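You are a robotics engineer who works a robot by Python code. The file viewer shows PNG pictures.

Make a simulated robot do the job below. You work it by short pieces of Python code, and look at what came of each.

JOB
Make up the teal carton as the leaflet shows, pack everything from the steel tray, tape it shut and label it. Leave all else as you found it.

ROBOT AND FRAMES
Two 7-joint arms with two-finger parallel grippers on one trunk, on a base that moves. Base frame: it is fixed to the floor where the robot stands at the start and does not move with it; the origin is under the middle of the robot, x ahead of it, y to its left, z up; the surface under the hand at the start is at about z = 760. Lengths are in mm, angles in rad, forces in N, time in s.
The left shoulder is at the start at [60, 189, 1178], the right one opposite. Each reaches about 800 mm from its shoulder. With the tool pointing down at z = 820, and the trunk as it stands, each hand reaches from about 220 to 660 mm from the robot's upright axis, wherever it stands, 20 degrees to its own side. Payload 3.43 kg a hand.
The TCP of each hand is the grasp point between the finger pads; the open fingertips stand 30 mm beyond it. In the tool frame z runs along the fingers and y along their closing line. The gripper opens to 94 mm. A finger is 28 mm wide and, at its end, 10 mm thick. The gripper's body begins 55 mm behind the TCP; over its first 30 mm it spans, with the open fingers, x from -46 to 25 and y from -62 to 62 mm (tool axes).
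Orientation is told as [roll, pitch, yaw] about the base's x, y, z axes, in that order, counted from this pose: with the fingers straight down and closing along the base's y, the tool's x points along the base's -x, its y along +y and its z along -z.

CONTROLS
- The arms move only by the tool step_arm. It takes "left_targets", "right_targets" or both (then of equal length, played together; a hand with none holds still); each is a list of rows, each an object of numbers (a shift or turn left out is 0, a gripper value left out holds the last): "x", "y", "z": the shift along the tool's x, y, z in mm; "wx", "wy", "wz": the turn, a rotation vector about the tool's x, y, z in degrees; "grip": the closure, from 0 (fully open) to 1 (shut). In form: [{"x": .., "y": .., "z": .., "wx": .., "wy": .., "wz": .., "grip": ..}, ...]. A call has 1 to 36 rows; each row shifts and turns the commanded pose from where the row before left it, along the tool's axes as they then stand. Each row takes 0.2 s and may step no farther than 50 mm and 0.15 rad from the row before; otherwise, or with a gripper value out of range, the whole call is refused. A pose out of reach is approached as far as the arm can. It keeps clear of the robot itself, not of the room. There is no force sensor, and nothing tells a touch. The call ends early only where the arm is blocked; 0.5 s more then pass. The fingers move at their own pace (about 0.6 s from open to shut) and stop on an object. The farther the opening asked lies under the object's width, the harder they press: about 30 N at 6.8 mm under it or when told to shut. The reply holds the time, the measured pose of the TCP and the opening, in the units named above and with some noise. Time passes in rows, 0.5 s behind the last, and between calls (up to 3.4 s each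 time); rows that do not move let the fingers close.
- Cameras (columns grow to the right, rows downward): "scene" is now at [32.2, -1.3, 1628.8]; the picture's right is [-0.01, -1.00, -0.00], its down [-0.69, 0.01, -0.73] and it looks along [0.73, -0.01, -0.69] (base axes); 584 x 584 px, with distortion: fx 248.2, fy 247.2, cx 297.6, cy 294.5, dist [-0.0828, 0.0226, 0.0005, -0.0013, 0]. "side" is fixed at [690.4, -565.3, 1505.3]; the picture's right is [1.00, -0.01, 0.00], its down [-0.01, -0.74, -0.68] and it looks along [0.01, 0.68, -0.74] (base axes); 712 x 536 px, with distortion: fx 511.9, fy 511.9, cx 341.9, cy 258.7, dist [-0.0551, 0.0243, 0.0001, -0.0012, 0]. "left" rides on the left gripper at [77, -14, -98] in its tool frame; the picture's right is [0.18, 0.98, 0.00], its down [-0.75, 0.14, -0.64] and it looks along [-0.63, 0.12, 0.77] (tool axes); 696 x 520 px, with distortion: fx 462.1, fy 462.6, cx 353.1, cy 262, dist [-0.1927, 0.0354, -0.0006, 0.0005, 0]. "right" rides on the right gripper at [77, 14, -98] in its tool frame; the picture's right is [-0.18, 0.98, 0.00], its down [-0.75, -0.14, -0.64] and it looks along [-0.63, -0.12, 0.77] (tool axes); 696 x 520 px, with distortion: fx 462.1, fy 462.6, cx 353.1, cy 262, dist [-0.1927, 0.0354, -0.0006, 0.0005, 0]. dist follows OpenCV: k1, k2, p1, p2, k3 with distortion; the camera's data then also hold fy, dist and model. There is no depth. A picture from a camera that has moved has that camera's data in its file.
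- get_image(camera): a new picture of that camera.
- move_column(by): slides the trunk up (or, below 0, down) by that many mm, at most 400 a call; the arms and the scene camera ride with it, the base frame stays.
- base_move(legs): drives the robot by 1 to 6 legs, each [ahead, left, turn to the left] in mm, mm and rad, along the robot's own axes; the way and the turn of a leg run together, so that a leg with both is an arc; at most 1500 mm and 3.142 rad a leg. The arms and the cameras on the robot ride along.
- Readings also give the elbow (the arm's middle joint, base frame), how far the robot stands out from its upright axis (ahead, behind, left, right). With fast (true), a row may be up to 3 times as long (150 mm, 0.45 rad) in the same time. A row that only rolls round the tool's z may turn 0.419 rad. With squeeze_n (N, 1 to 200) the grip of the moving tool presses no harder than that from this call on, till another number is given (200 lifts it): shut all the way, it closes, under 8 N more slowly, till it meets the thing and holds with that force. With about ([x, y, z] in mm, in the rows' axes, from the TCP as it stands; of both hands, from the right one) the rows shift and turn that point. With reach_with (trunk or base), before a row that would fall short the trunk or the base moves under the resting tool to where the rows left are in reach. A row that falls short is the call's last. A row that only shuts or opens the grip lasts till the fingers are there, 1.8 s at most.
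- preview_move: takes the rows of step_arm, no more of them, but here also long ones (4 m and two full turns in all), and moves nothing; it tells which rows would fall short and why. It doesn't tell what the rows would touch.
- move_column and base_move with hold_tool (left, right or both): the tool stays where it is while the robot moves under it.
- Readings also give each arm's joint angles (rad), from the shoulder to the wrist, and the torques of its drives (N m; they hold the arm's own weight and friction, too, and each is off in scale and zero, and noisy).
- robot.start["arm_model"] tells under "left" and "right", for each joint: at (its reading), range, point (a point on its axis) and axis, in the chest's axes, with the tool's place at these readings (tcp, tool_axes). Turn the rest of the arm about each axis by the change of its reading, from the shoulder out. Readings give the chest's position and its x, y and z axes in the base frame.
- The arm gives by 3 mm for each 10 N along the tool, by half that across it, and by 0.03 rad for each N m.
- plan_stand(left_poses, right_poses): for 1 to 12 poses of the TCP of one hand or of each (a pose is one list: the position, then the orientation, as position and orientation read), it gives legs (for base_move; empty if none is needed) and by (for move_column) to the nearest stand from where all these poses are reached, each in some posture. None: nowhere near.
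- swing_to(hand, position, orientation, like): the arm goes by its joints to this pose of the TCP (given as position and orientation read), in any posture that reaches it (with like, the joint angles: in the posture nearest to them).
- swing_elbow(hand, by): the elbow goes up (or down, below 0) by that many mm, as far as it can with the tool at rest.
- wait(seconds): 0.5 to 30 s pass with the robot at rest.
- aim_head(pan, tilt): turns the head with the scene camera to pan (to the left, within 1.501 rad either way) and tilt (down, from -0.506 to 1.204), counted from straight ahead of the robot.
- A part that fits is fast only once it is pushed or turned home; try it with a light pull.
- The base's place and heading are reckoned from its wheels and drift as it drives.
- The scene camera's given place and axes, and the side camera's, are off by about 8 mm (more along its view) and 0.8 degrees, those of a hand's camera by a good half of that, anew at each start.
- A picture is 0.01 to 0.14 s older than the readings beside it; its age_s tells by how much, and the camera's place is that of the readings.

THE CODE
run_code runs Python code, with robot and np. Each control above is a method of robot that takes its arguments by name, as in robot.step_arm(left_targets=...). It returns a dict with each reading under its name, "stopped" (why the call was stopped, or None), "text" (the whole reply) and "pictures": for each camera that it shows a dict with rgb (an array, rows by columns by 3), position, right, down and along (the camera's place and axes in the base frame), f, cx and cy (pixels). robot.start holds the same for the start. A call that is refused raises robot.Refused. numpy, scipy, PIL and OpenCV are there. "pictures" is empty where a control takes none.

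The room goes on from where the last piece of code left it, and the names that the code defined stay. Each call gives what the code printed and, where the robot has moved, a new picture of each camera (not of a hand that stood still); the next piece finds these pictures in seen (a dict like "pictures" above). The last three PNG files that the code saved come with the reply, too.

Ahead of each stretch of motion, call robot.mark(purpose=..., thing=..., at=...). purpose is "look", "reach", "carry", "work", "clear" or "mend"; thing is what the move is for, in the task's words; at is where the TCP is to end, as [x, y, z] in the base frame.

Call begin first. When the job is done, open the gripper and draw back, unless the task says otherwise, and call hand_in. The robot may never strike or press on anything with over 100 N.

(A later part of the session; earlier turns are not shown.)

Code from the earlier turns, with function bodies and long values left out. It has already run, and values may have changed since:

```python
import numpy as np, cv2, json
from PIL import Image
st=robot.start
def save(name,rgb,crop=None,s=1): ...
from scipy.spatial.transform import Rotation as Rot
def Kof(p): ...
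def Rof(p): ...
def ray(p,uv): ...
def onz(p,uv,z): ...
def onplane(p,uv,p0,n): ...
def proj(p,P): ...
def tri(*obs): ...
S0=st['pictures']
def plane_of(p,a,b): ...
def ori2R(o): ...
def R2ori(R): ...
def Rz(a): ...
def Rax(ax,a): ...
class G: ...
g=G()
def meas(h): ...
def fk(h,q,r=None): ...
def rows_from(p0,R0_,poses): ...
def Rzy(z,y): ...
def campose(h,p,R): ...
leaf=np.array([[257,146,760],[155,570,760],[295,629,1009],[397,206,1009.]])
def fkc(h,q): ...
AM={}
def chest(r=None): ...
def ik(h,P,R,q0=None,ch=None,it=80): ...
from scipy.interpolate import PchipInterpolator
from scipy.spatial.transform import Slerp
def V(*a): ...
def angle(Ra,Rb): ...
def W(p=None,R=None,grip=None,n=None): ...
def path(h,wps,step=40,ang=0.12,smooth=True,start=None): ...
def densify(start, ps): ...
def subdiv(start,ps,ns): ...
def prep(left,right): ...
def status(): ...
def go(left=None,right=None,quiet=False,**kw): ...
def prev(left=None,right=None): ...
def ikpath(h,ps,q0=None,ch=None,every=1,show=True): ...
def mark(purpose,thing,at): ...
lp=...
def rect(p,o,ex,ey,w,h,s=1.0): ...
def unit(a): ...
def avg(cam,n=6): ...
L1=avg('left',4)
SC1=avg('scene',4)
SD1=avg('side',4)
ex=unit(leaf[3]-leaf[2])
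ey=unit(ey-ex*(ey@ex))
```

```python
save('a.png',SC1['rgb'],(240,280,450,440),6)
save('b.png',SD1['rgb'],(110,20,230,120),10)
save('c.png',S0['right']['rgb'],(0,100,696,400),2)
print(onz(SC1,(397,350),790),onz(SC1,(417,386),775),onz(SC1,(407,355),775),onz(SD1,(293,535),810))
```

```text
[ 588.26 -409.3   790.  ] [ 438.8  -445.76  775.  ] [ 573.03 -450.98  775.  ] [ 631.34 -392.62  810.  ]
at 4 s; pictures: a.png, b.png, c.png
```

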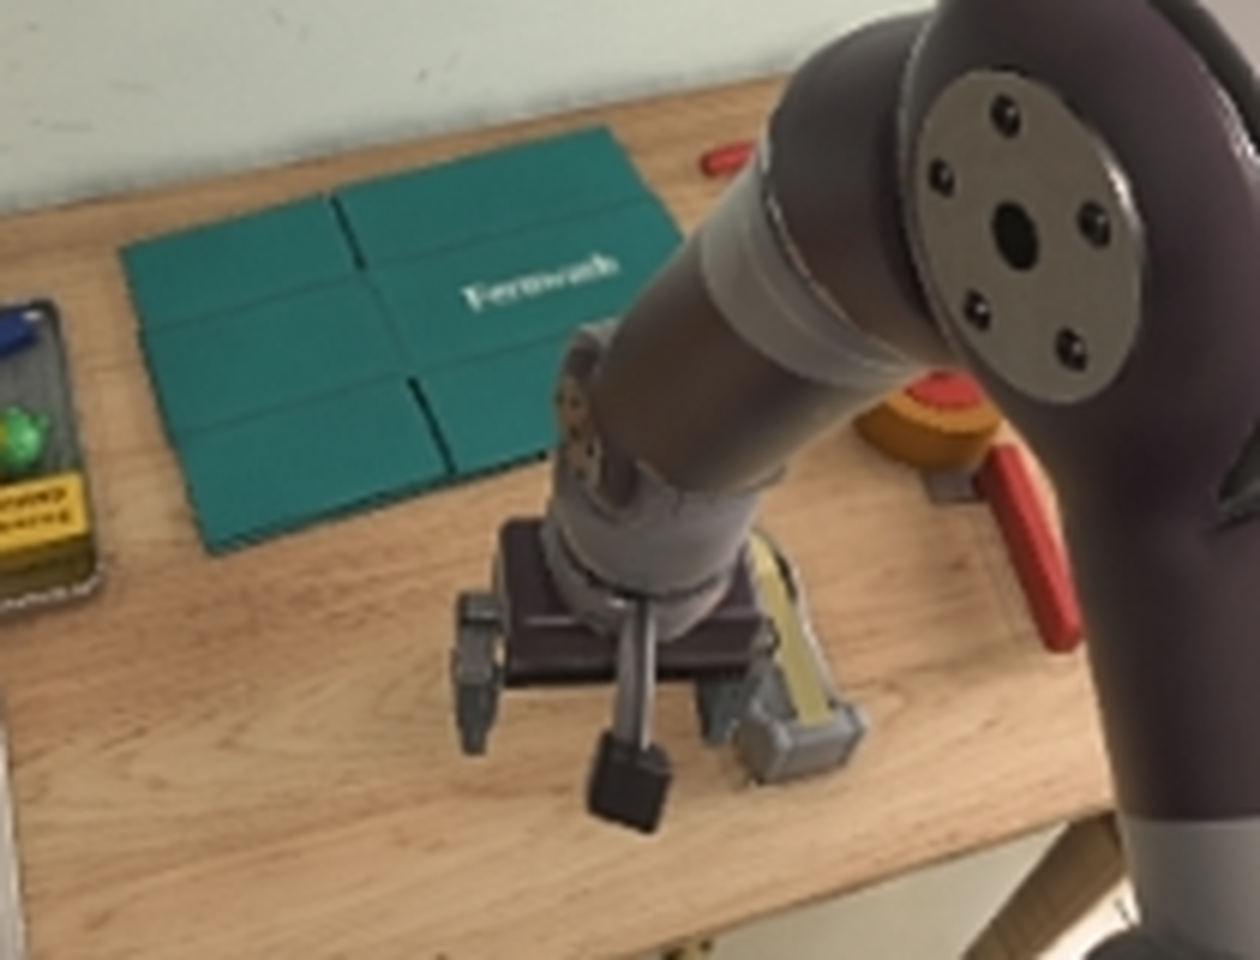

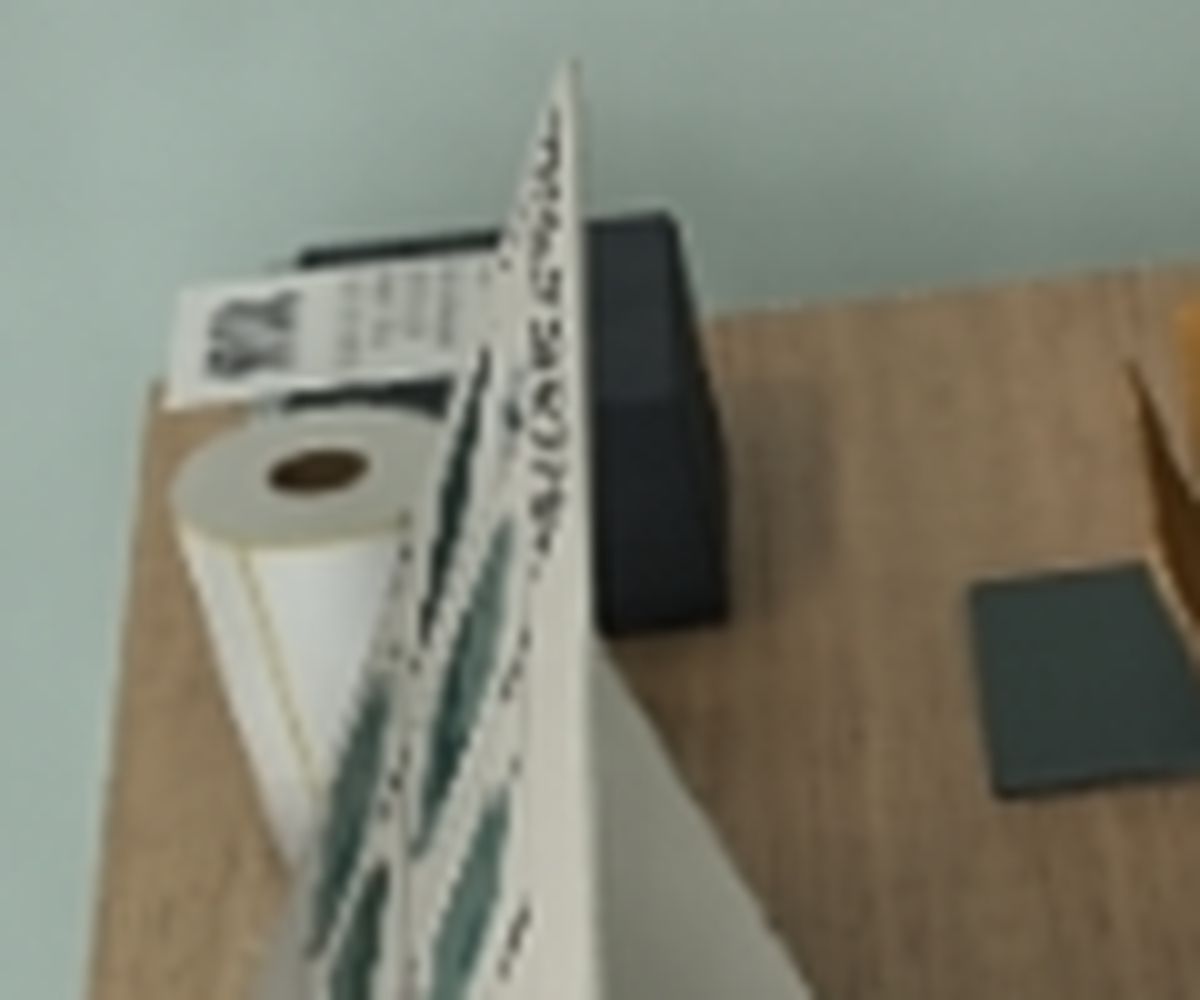

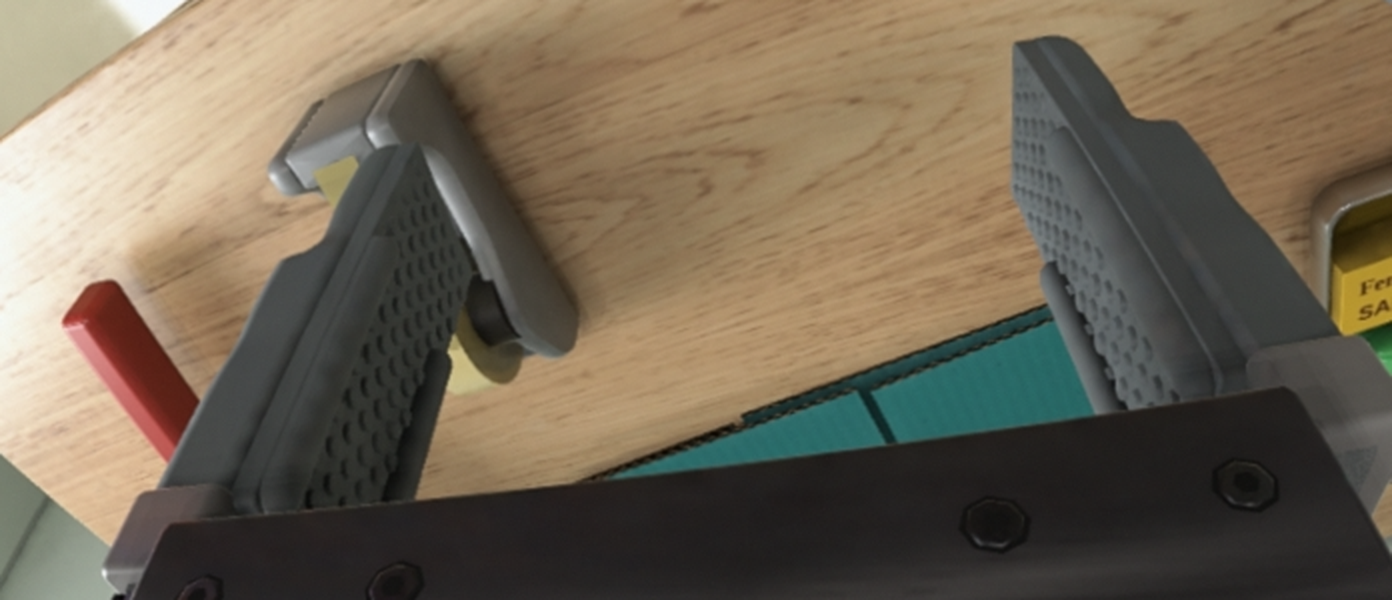

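```python
r=robot.get_image(camera='scene');print(r['text'])
print(g.cmd['left'][0],R2ori(g.cmd['left'][1]))
save('a.png',SC1['rgb'],(0,400,584,584),2.4)
save('b.png',S0['scene']['rgb'],(0,430,160,584),6)
```

```text
taken
[ 120.  485. 1080.] [ 0.   -0.18 -0.08]
at 4 s; pictures: a.png, b.png
```

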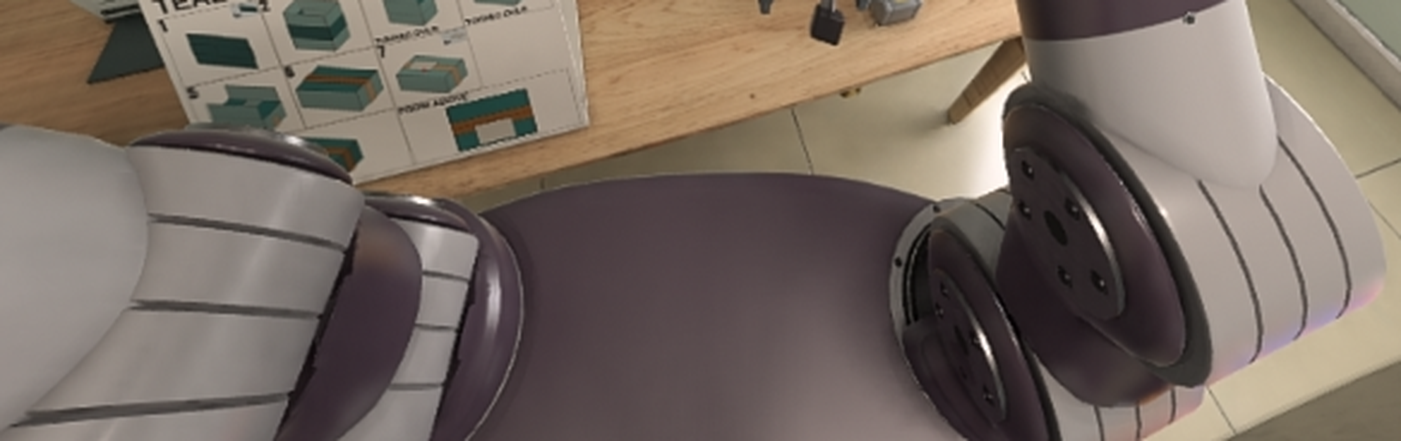

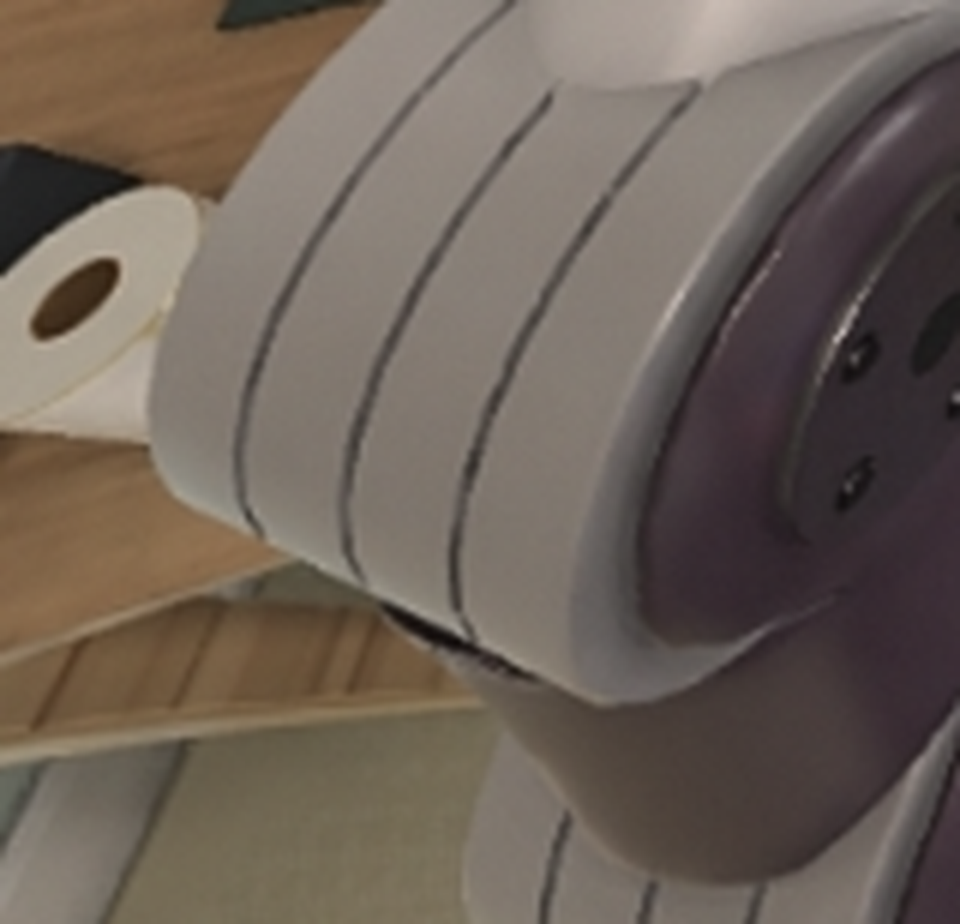

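```python
TH=0.245
def T(u,v,z): return V(u*np.cos(TH)-v*np.sin(TH),u*np.sin(TH)+v*np.cos(TH),z)
def toT(P): P=np.array(P,float);return V(P[0]*np.cos(TH)+P[1]*np.sin(TH),-P[0]*np.sin(TH)+P[1]*np.cos(TH),P[2])
RT=Rz(TH)
print('leg',toT(onz(SC1,(397,450),0)))
def leg_to(x,y,hd):
    x0,y0,h0=g.r['robot x, y, heading'];ph=hd-h0
    d=Rz(-h0-ph/2)@V(x-x0,y-y0,0);d/=np.sinc(ph/2/np.pi)
    return [float(d[0]),float(d[1]),float(ph)]
def sync(*hs):
    for h in hs or('left','right'): g.cmd[h]=meas(h)
tg=T(50,-225,0);lg=leg_to(tg[0],tg[1],TH);print(lg)
mark('reach','teal carton',T(380,-340,1000))
g.r=robot.base_move(legs=[lg]);sync();status();print(g.r['text'])
```

```text
leg [ 256.05 -674.89    0.  ]
[76.58076530813108, -217.04626556568994, 0.243]
left [  99.1  286.4 1073.4] ori [ 0.   -0.18  0.16] w 94.1 | err [0. 0. 0.] 0.0 q [ 1.51 -0.03  0.5   1.98  0.28  0.71 -1.81] tq [-0.06 -6.54 -7.41 -4.23  0.02  0.12  0.01]
right [ 450.3 -243.6  999.4] ori [-0.    0.    0.24] w 94.0 | err [0. 0. 0.] 0.0 q [-0.26  0.18  0.43  2.16  0.    0.38  0.26] tq [-0.26 -7.66 -8.   -2.61  0.19 -0.15 -0.07]
t 6.0 base [101.4, -209.7, 0.238] chest [104.6, -209.0, 1178.8] stopped None
t: 6.0
left_position: [99.1, 286.4, 1073.4]
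left_orientation: [0.002, -0.181, 0.162]
left_grip_width: 94.1
left_joint angles: [1.508, -0.028, 0.499, 1.981, 0.281, 0.712, -1.806]
left_joint torques: [-0.06, -6.54, -7.41, -4.23, 0.02, 0.12, 0.01]
left_elbow: [97.5, 88.1, 1461.4]
right_position: [450.3, -243.6, 999.4]
right_orientation: [-0.001, 0.003, 0.244]
right_grip_width: 94.0
right_joint angles: [-0.258, 0.178, 0.428, 2.161, 0.002, 0.375, 0.257]
right_joint torques: [-0.26, -7.66, -8.0, -2.61, 0.19, -0.15, -0.07]
right_elbow: [336.8, -308.2, 1442.8]
trunk travel left (down, up): [-750.0, 240.0]
robot x, y, heading: [101.4, -209.7, 0.238]
stands out: [379.0, 259.0, 547.0, 269.0]
chest position: [104.6, -209.0, 1178.8]
chest axes: [[0.9702, 0.2424, -0.0007], [-0.2424, 0.9702, -0.0001], [0.0006, 0.0002, 1.0]]
head pan, tilt: [-0.012, 0.756]
at 6 s; pictures: scene, right, left, side
```

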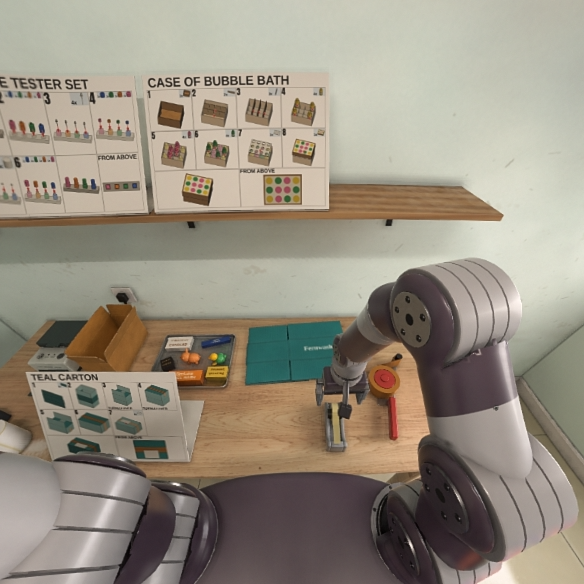

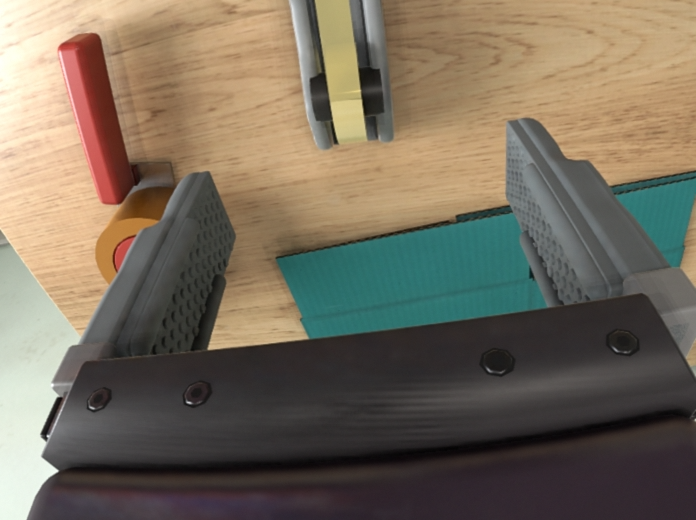

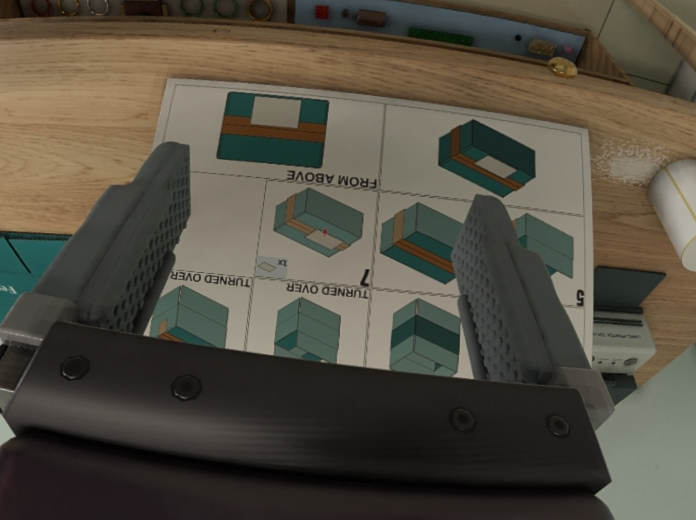

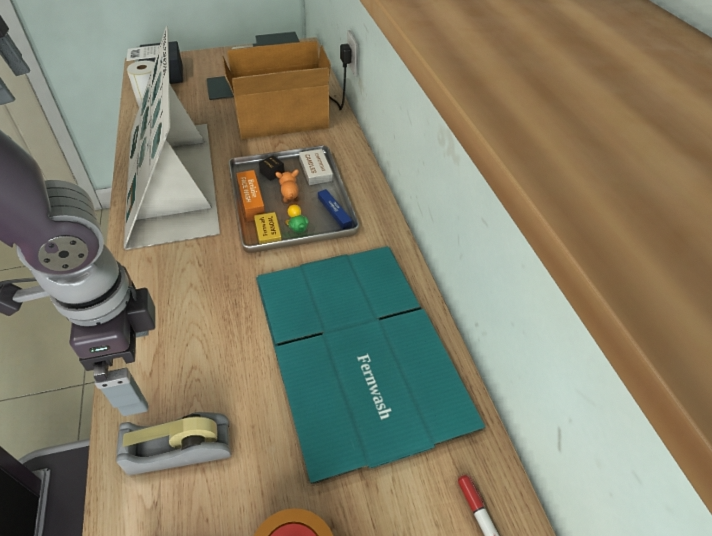

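```python
L2=avg('left',4);SC2=avg('scene',4);SD2=avg('side',4);R2=avg('right',4)
save('a.png',SC2['rgb'],(320,330,430,460),9)
save('b.png',R2['rgb'],(0,0,696,360),2.2)
save('c.png',L2['rgb'][::-1,::-1],(230,130,560,450),4)
```

```text
at 6 s; pictures: a.png, b.png, c.png
```

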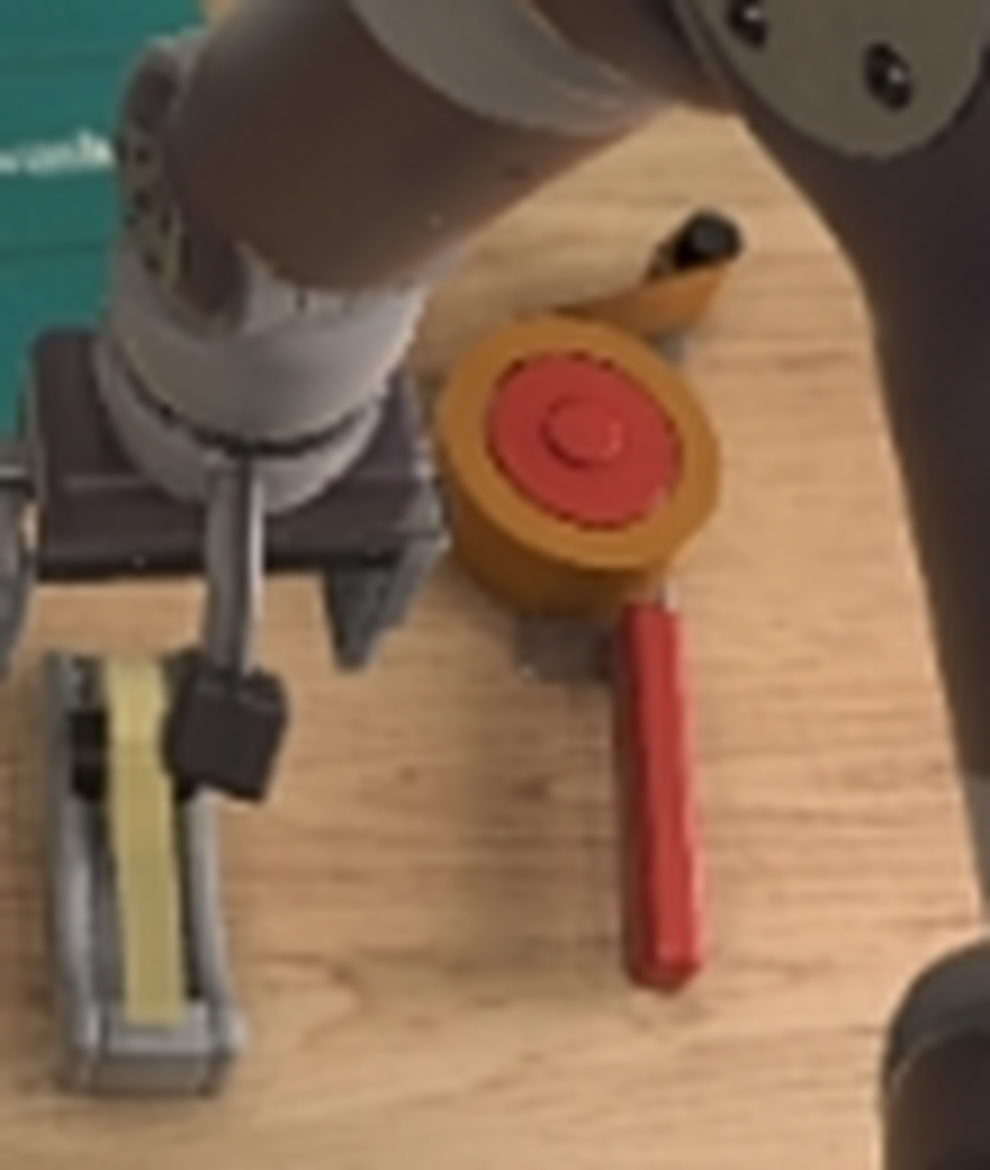

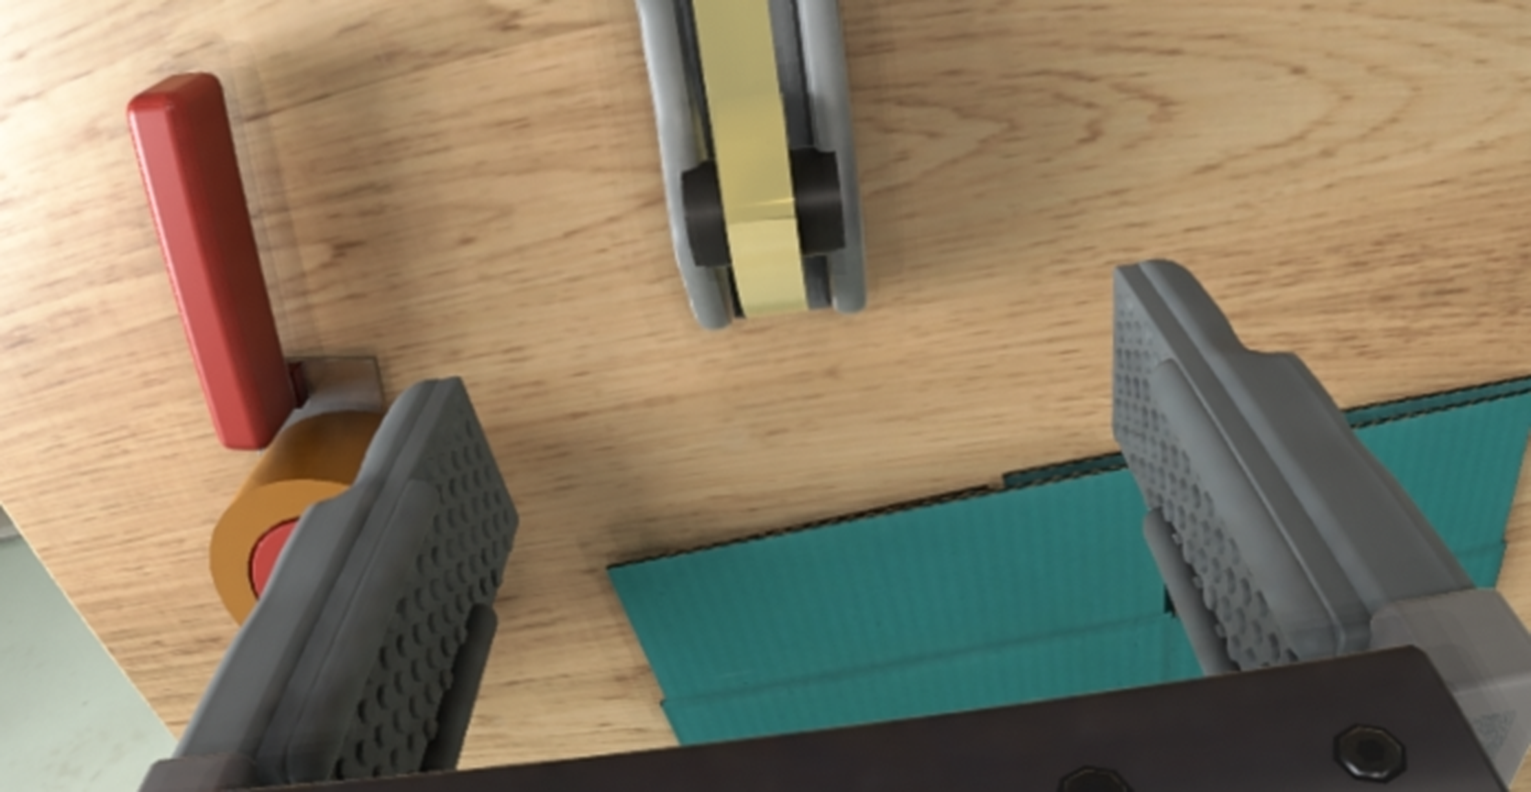

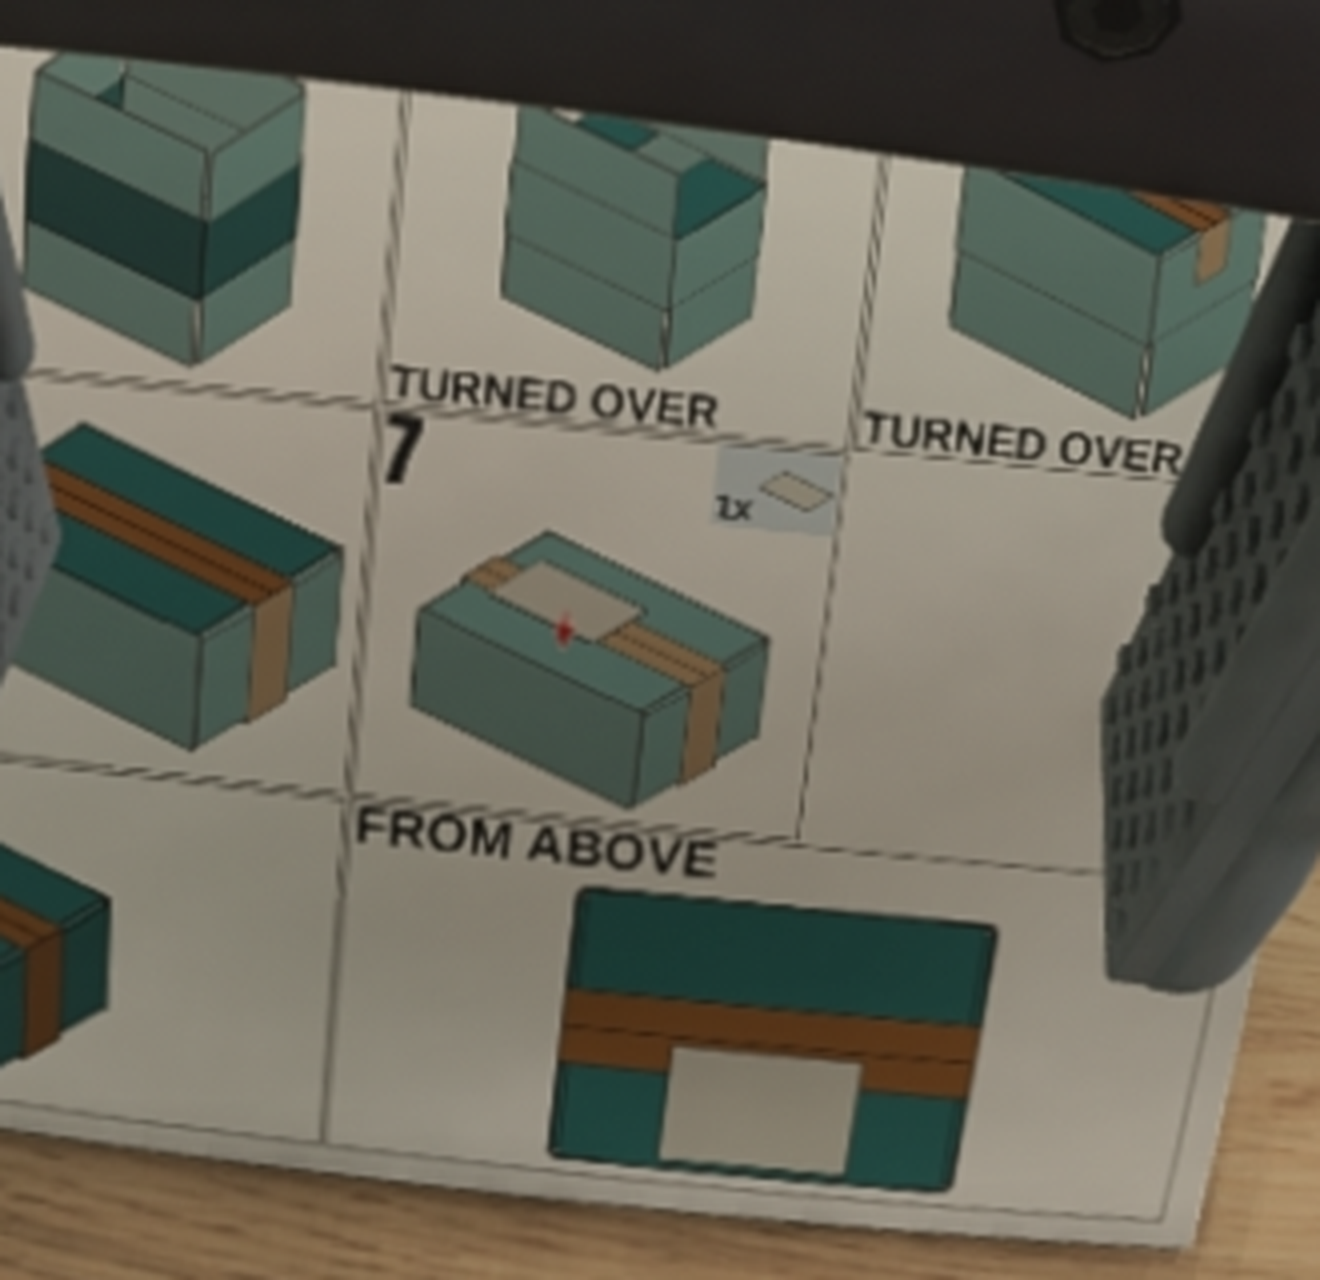

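```python
U=T(1,0,0);Vv=T(0,1,0);Z=V(0,0,1)
def top(p,z,u0=900,v0=400,w=1100,h=700,s=1.0): return rect(p,T(u0,v0,z),-Vv,-U,w,h,s)
def gridon(im,u0,v0,s,stp=50):
    im=im.copy();h,w=im.shape[:2]
    for v in range(int(np.floor(v0/stp))*stp,int(v0-w/s),-stp):
        x=int(round((v0-v)*s));cv2.line(im,(x,0),(x,8),(255,255,0),1);cv2.putText(im,str(v),(x-12,20),0,0.38,(255,255,0),1)
        for u in range(int(np.floor(u0/stp))*stp,int(u0-h/s),-stp):
            y=int(round((u0-u)*s));cv2.drawMarker(im,(x,y),(255,255,0),cv2.MARKER_CROSS,5,1)
    for u in range(int(np.floor(u0/stp))*stp,int(u0-h/s),-stp):
        y=int(round((u0-u)*s));cv2.putText(im,str(u),(2,y+4),0,0.38,(255,255,0),1)
    return im
ims=[gridon(top(p,750,900,200,900,700,0.9),900,200,0.9,100) for p in(SD2,SC2,R2,S0['right'],S0['left'],SC1)]
save('a.png',np.vstack([np.hstack(ims[:2]),np.hstack(ims[2:4]),np.hstack(ims[4:6])]))
```

```text
at 6 s; pictures: a.png
```

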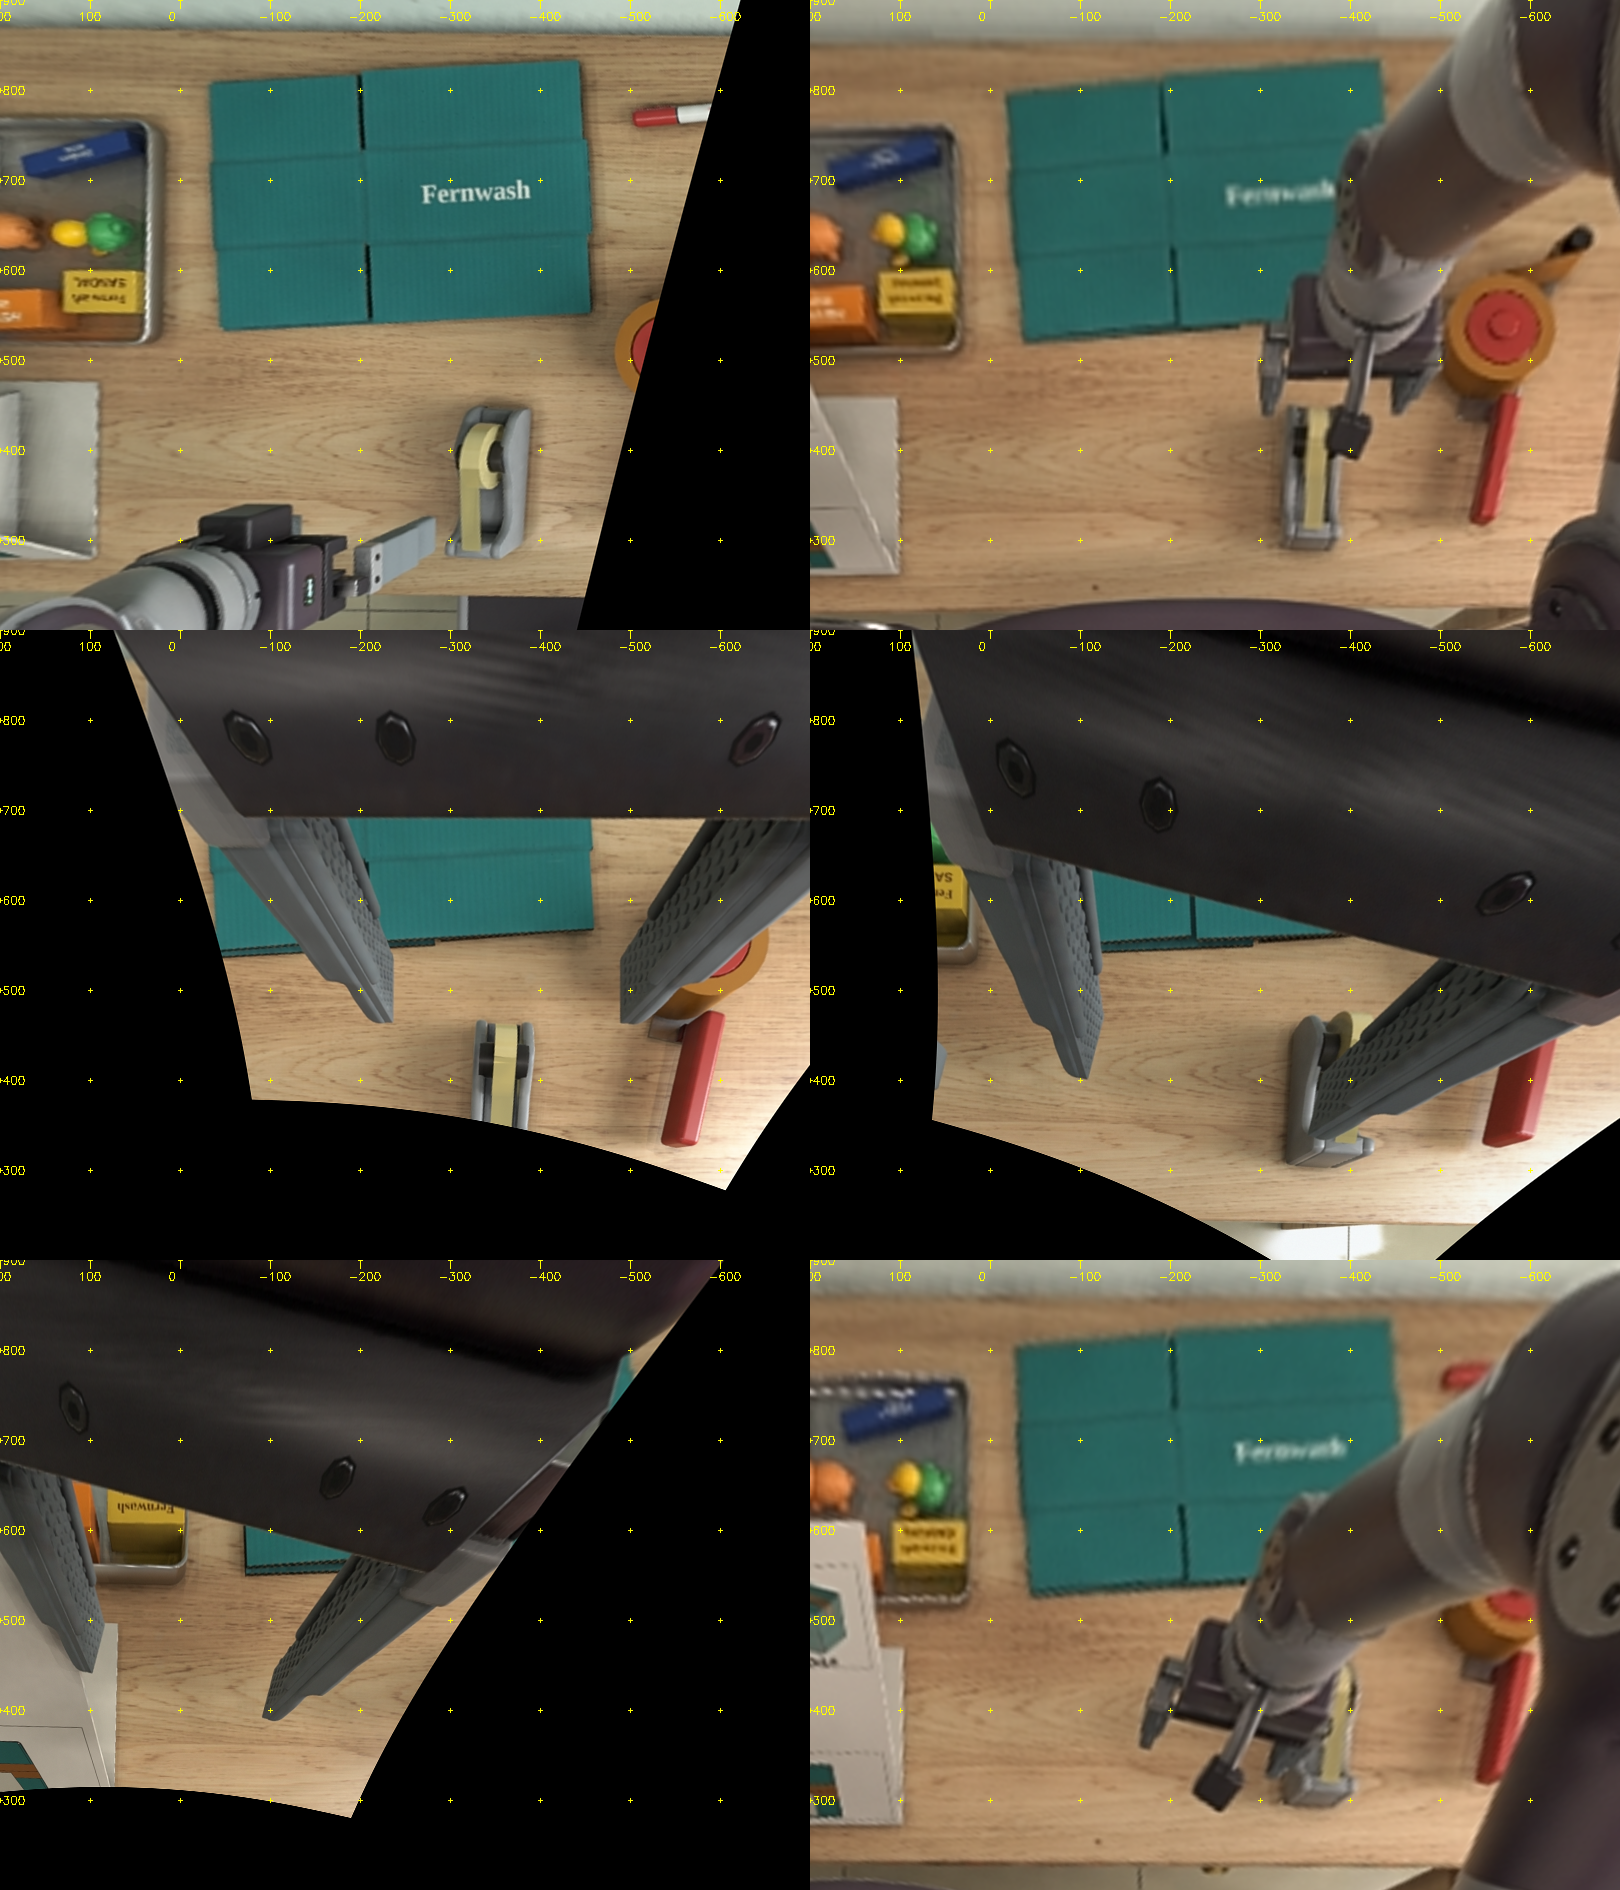

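```python
def zoom(p,box,s,pts=None,lines=None,tick=None):
    im=np.array(Image.fromarray(p['rgb']).crop(box).resize((int((box[2]-box[0])*s),int((box[3]-box[1])*s)),Image.LANCZOS))
    f=lambda uv:(int(round((uv[0]+0.5-box[0])*s)),int(round((uv[1]+0.5-box[1])*s)))
    if pts is not None:
        for uv in proj(p,pts): cv2.drawMarker(im,f(uv),(255,0,0),cv2.MARKER_CROSS,12,1)
    for ln in lines or []:
        ln=np.array(ln,float);ln=np.vstack([np.linspace(a,b,8) for a,b in zip(ln[:-1],ln[1:])])
        cv2.polylines(im,[np.array([f(uv) for uv in proj(p,ln)])],False,(255,255,0),1,cv2.LINE_AA)
    tick=tick or(10 if s>=5 else 20 if s>=2 else 50)
    for x in range(int(np.ceil(box[0]/tick))*tick,box[2],tick):
        X=f((x,0))[0];cv2.line(im,(X,0),(X,7),(255,0,255),1);cv2.putText(im,str(x),(X-11,18),0,0.36,(255,0,255),1)
    for y in range(int(np.ceil(box[1]/tick))*tick,box[3],tick):
        Y=f((0,y))[1];cv2.line(im,(0,Y),(7,Y),(255,0,255),1);cv2.putText(im,str(y),(9,Y+4),0,0.36,(255,0,255),1)
    return im
def hcat(ims):
    H=max(i.shape[0] for i in ims);return np.hstack([np.pad(i,((0,H-i.shape[0]),(0,4),(0,0))) for i in ims])
def vcat(ims):
    H=max(i.shape[1] for i in ims);return np.vstack([np.pad(i,((0,4),(0,H-i.shape[1]),(0,0))) for i in ims])
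def tips(p,R,w=94): return np.array([p+R@V(x,y,30) for x in(-14,14) for y in(-w/2,w/2)])
pr,Rr=meas('right');pl,Rl=meas('left')
r2pose=(pr,Rr);l2pose=(pl,Rl)
a=hcat([zoom(R2,(160,150,260,270),6,tips(pr,Rr)),zoom(R2,(480,100,580,220),6,tips(pr,Rr))])
b=hcat([zoom(L2,(130,120,230,240),6,tips(pl,Rl)),zoom(L2,(430,170,530,290),6,tips(pl,Rl))])
save('a.png',vcat([a,b]))
pr0,Rr0=np.array(st['right_position']),ori2R(st['right_orientation']);pl0,Rl0=np.array(st['left_position']),ori2R(st['left_orientation'])
save('b.png',hcat([zoom(SD2,(80,340,170,430),7,tips(pr,Rr)),zoom(S0['side'],(10,180,170,330),5,np.vstack([tips(pr0,Rr0),tips(pl0,Rl0)]))]))
save('c.png',zoom(S0['scene'],(220,370,390,430),8,np.vstack([tips(pr0,Rr0),tips(pl0,Rl0)])))
for h,p,(P,R) in(('left',L2,l2pose),('right',R2,r2pose),('left',S0['left'],(pl0,Rl0)),('right',S0['right'],(pr0,Rr0))):
    print(h,R.T@(p['position']-P),(Rof(p)@R).round(3).tolist())
```

```text
left [ 76.04 -14.58 -98.32] [[0.185, 0.983, 0.002], [-0.754, 0.144, -0.641], [-0.63, 0.117, 0.768]]
right [ 76.32  14.09 -98.69] [[-0.183, 0.983, -0.001], [-0.753, -0.141, -0.643], [-0.632, -0.117, 0.766]]
left [ 76.3  -16.4  -97.01] [[0.184, 0.983, -0.001], [-0.753, 0.141, -0.643], [-0.632, 0.119, 0.766]]
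right [ 77.58  15.08 -97.96] [[-0.185, 0.983, -0.002], [-0.754, -0.143, -0.641], [-0.631, -0.117, 0.767]]
at 6 s; pictures: a.png, b.png, c.png
```

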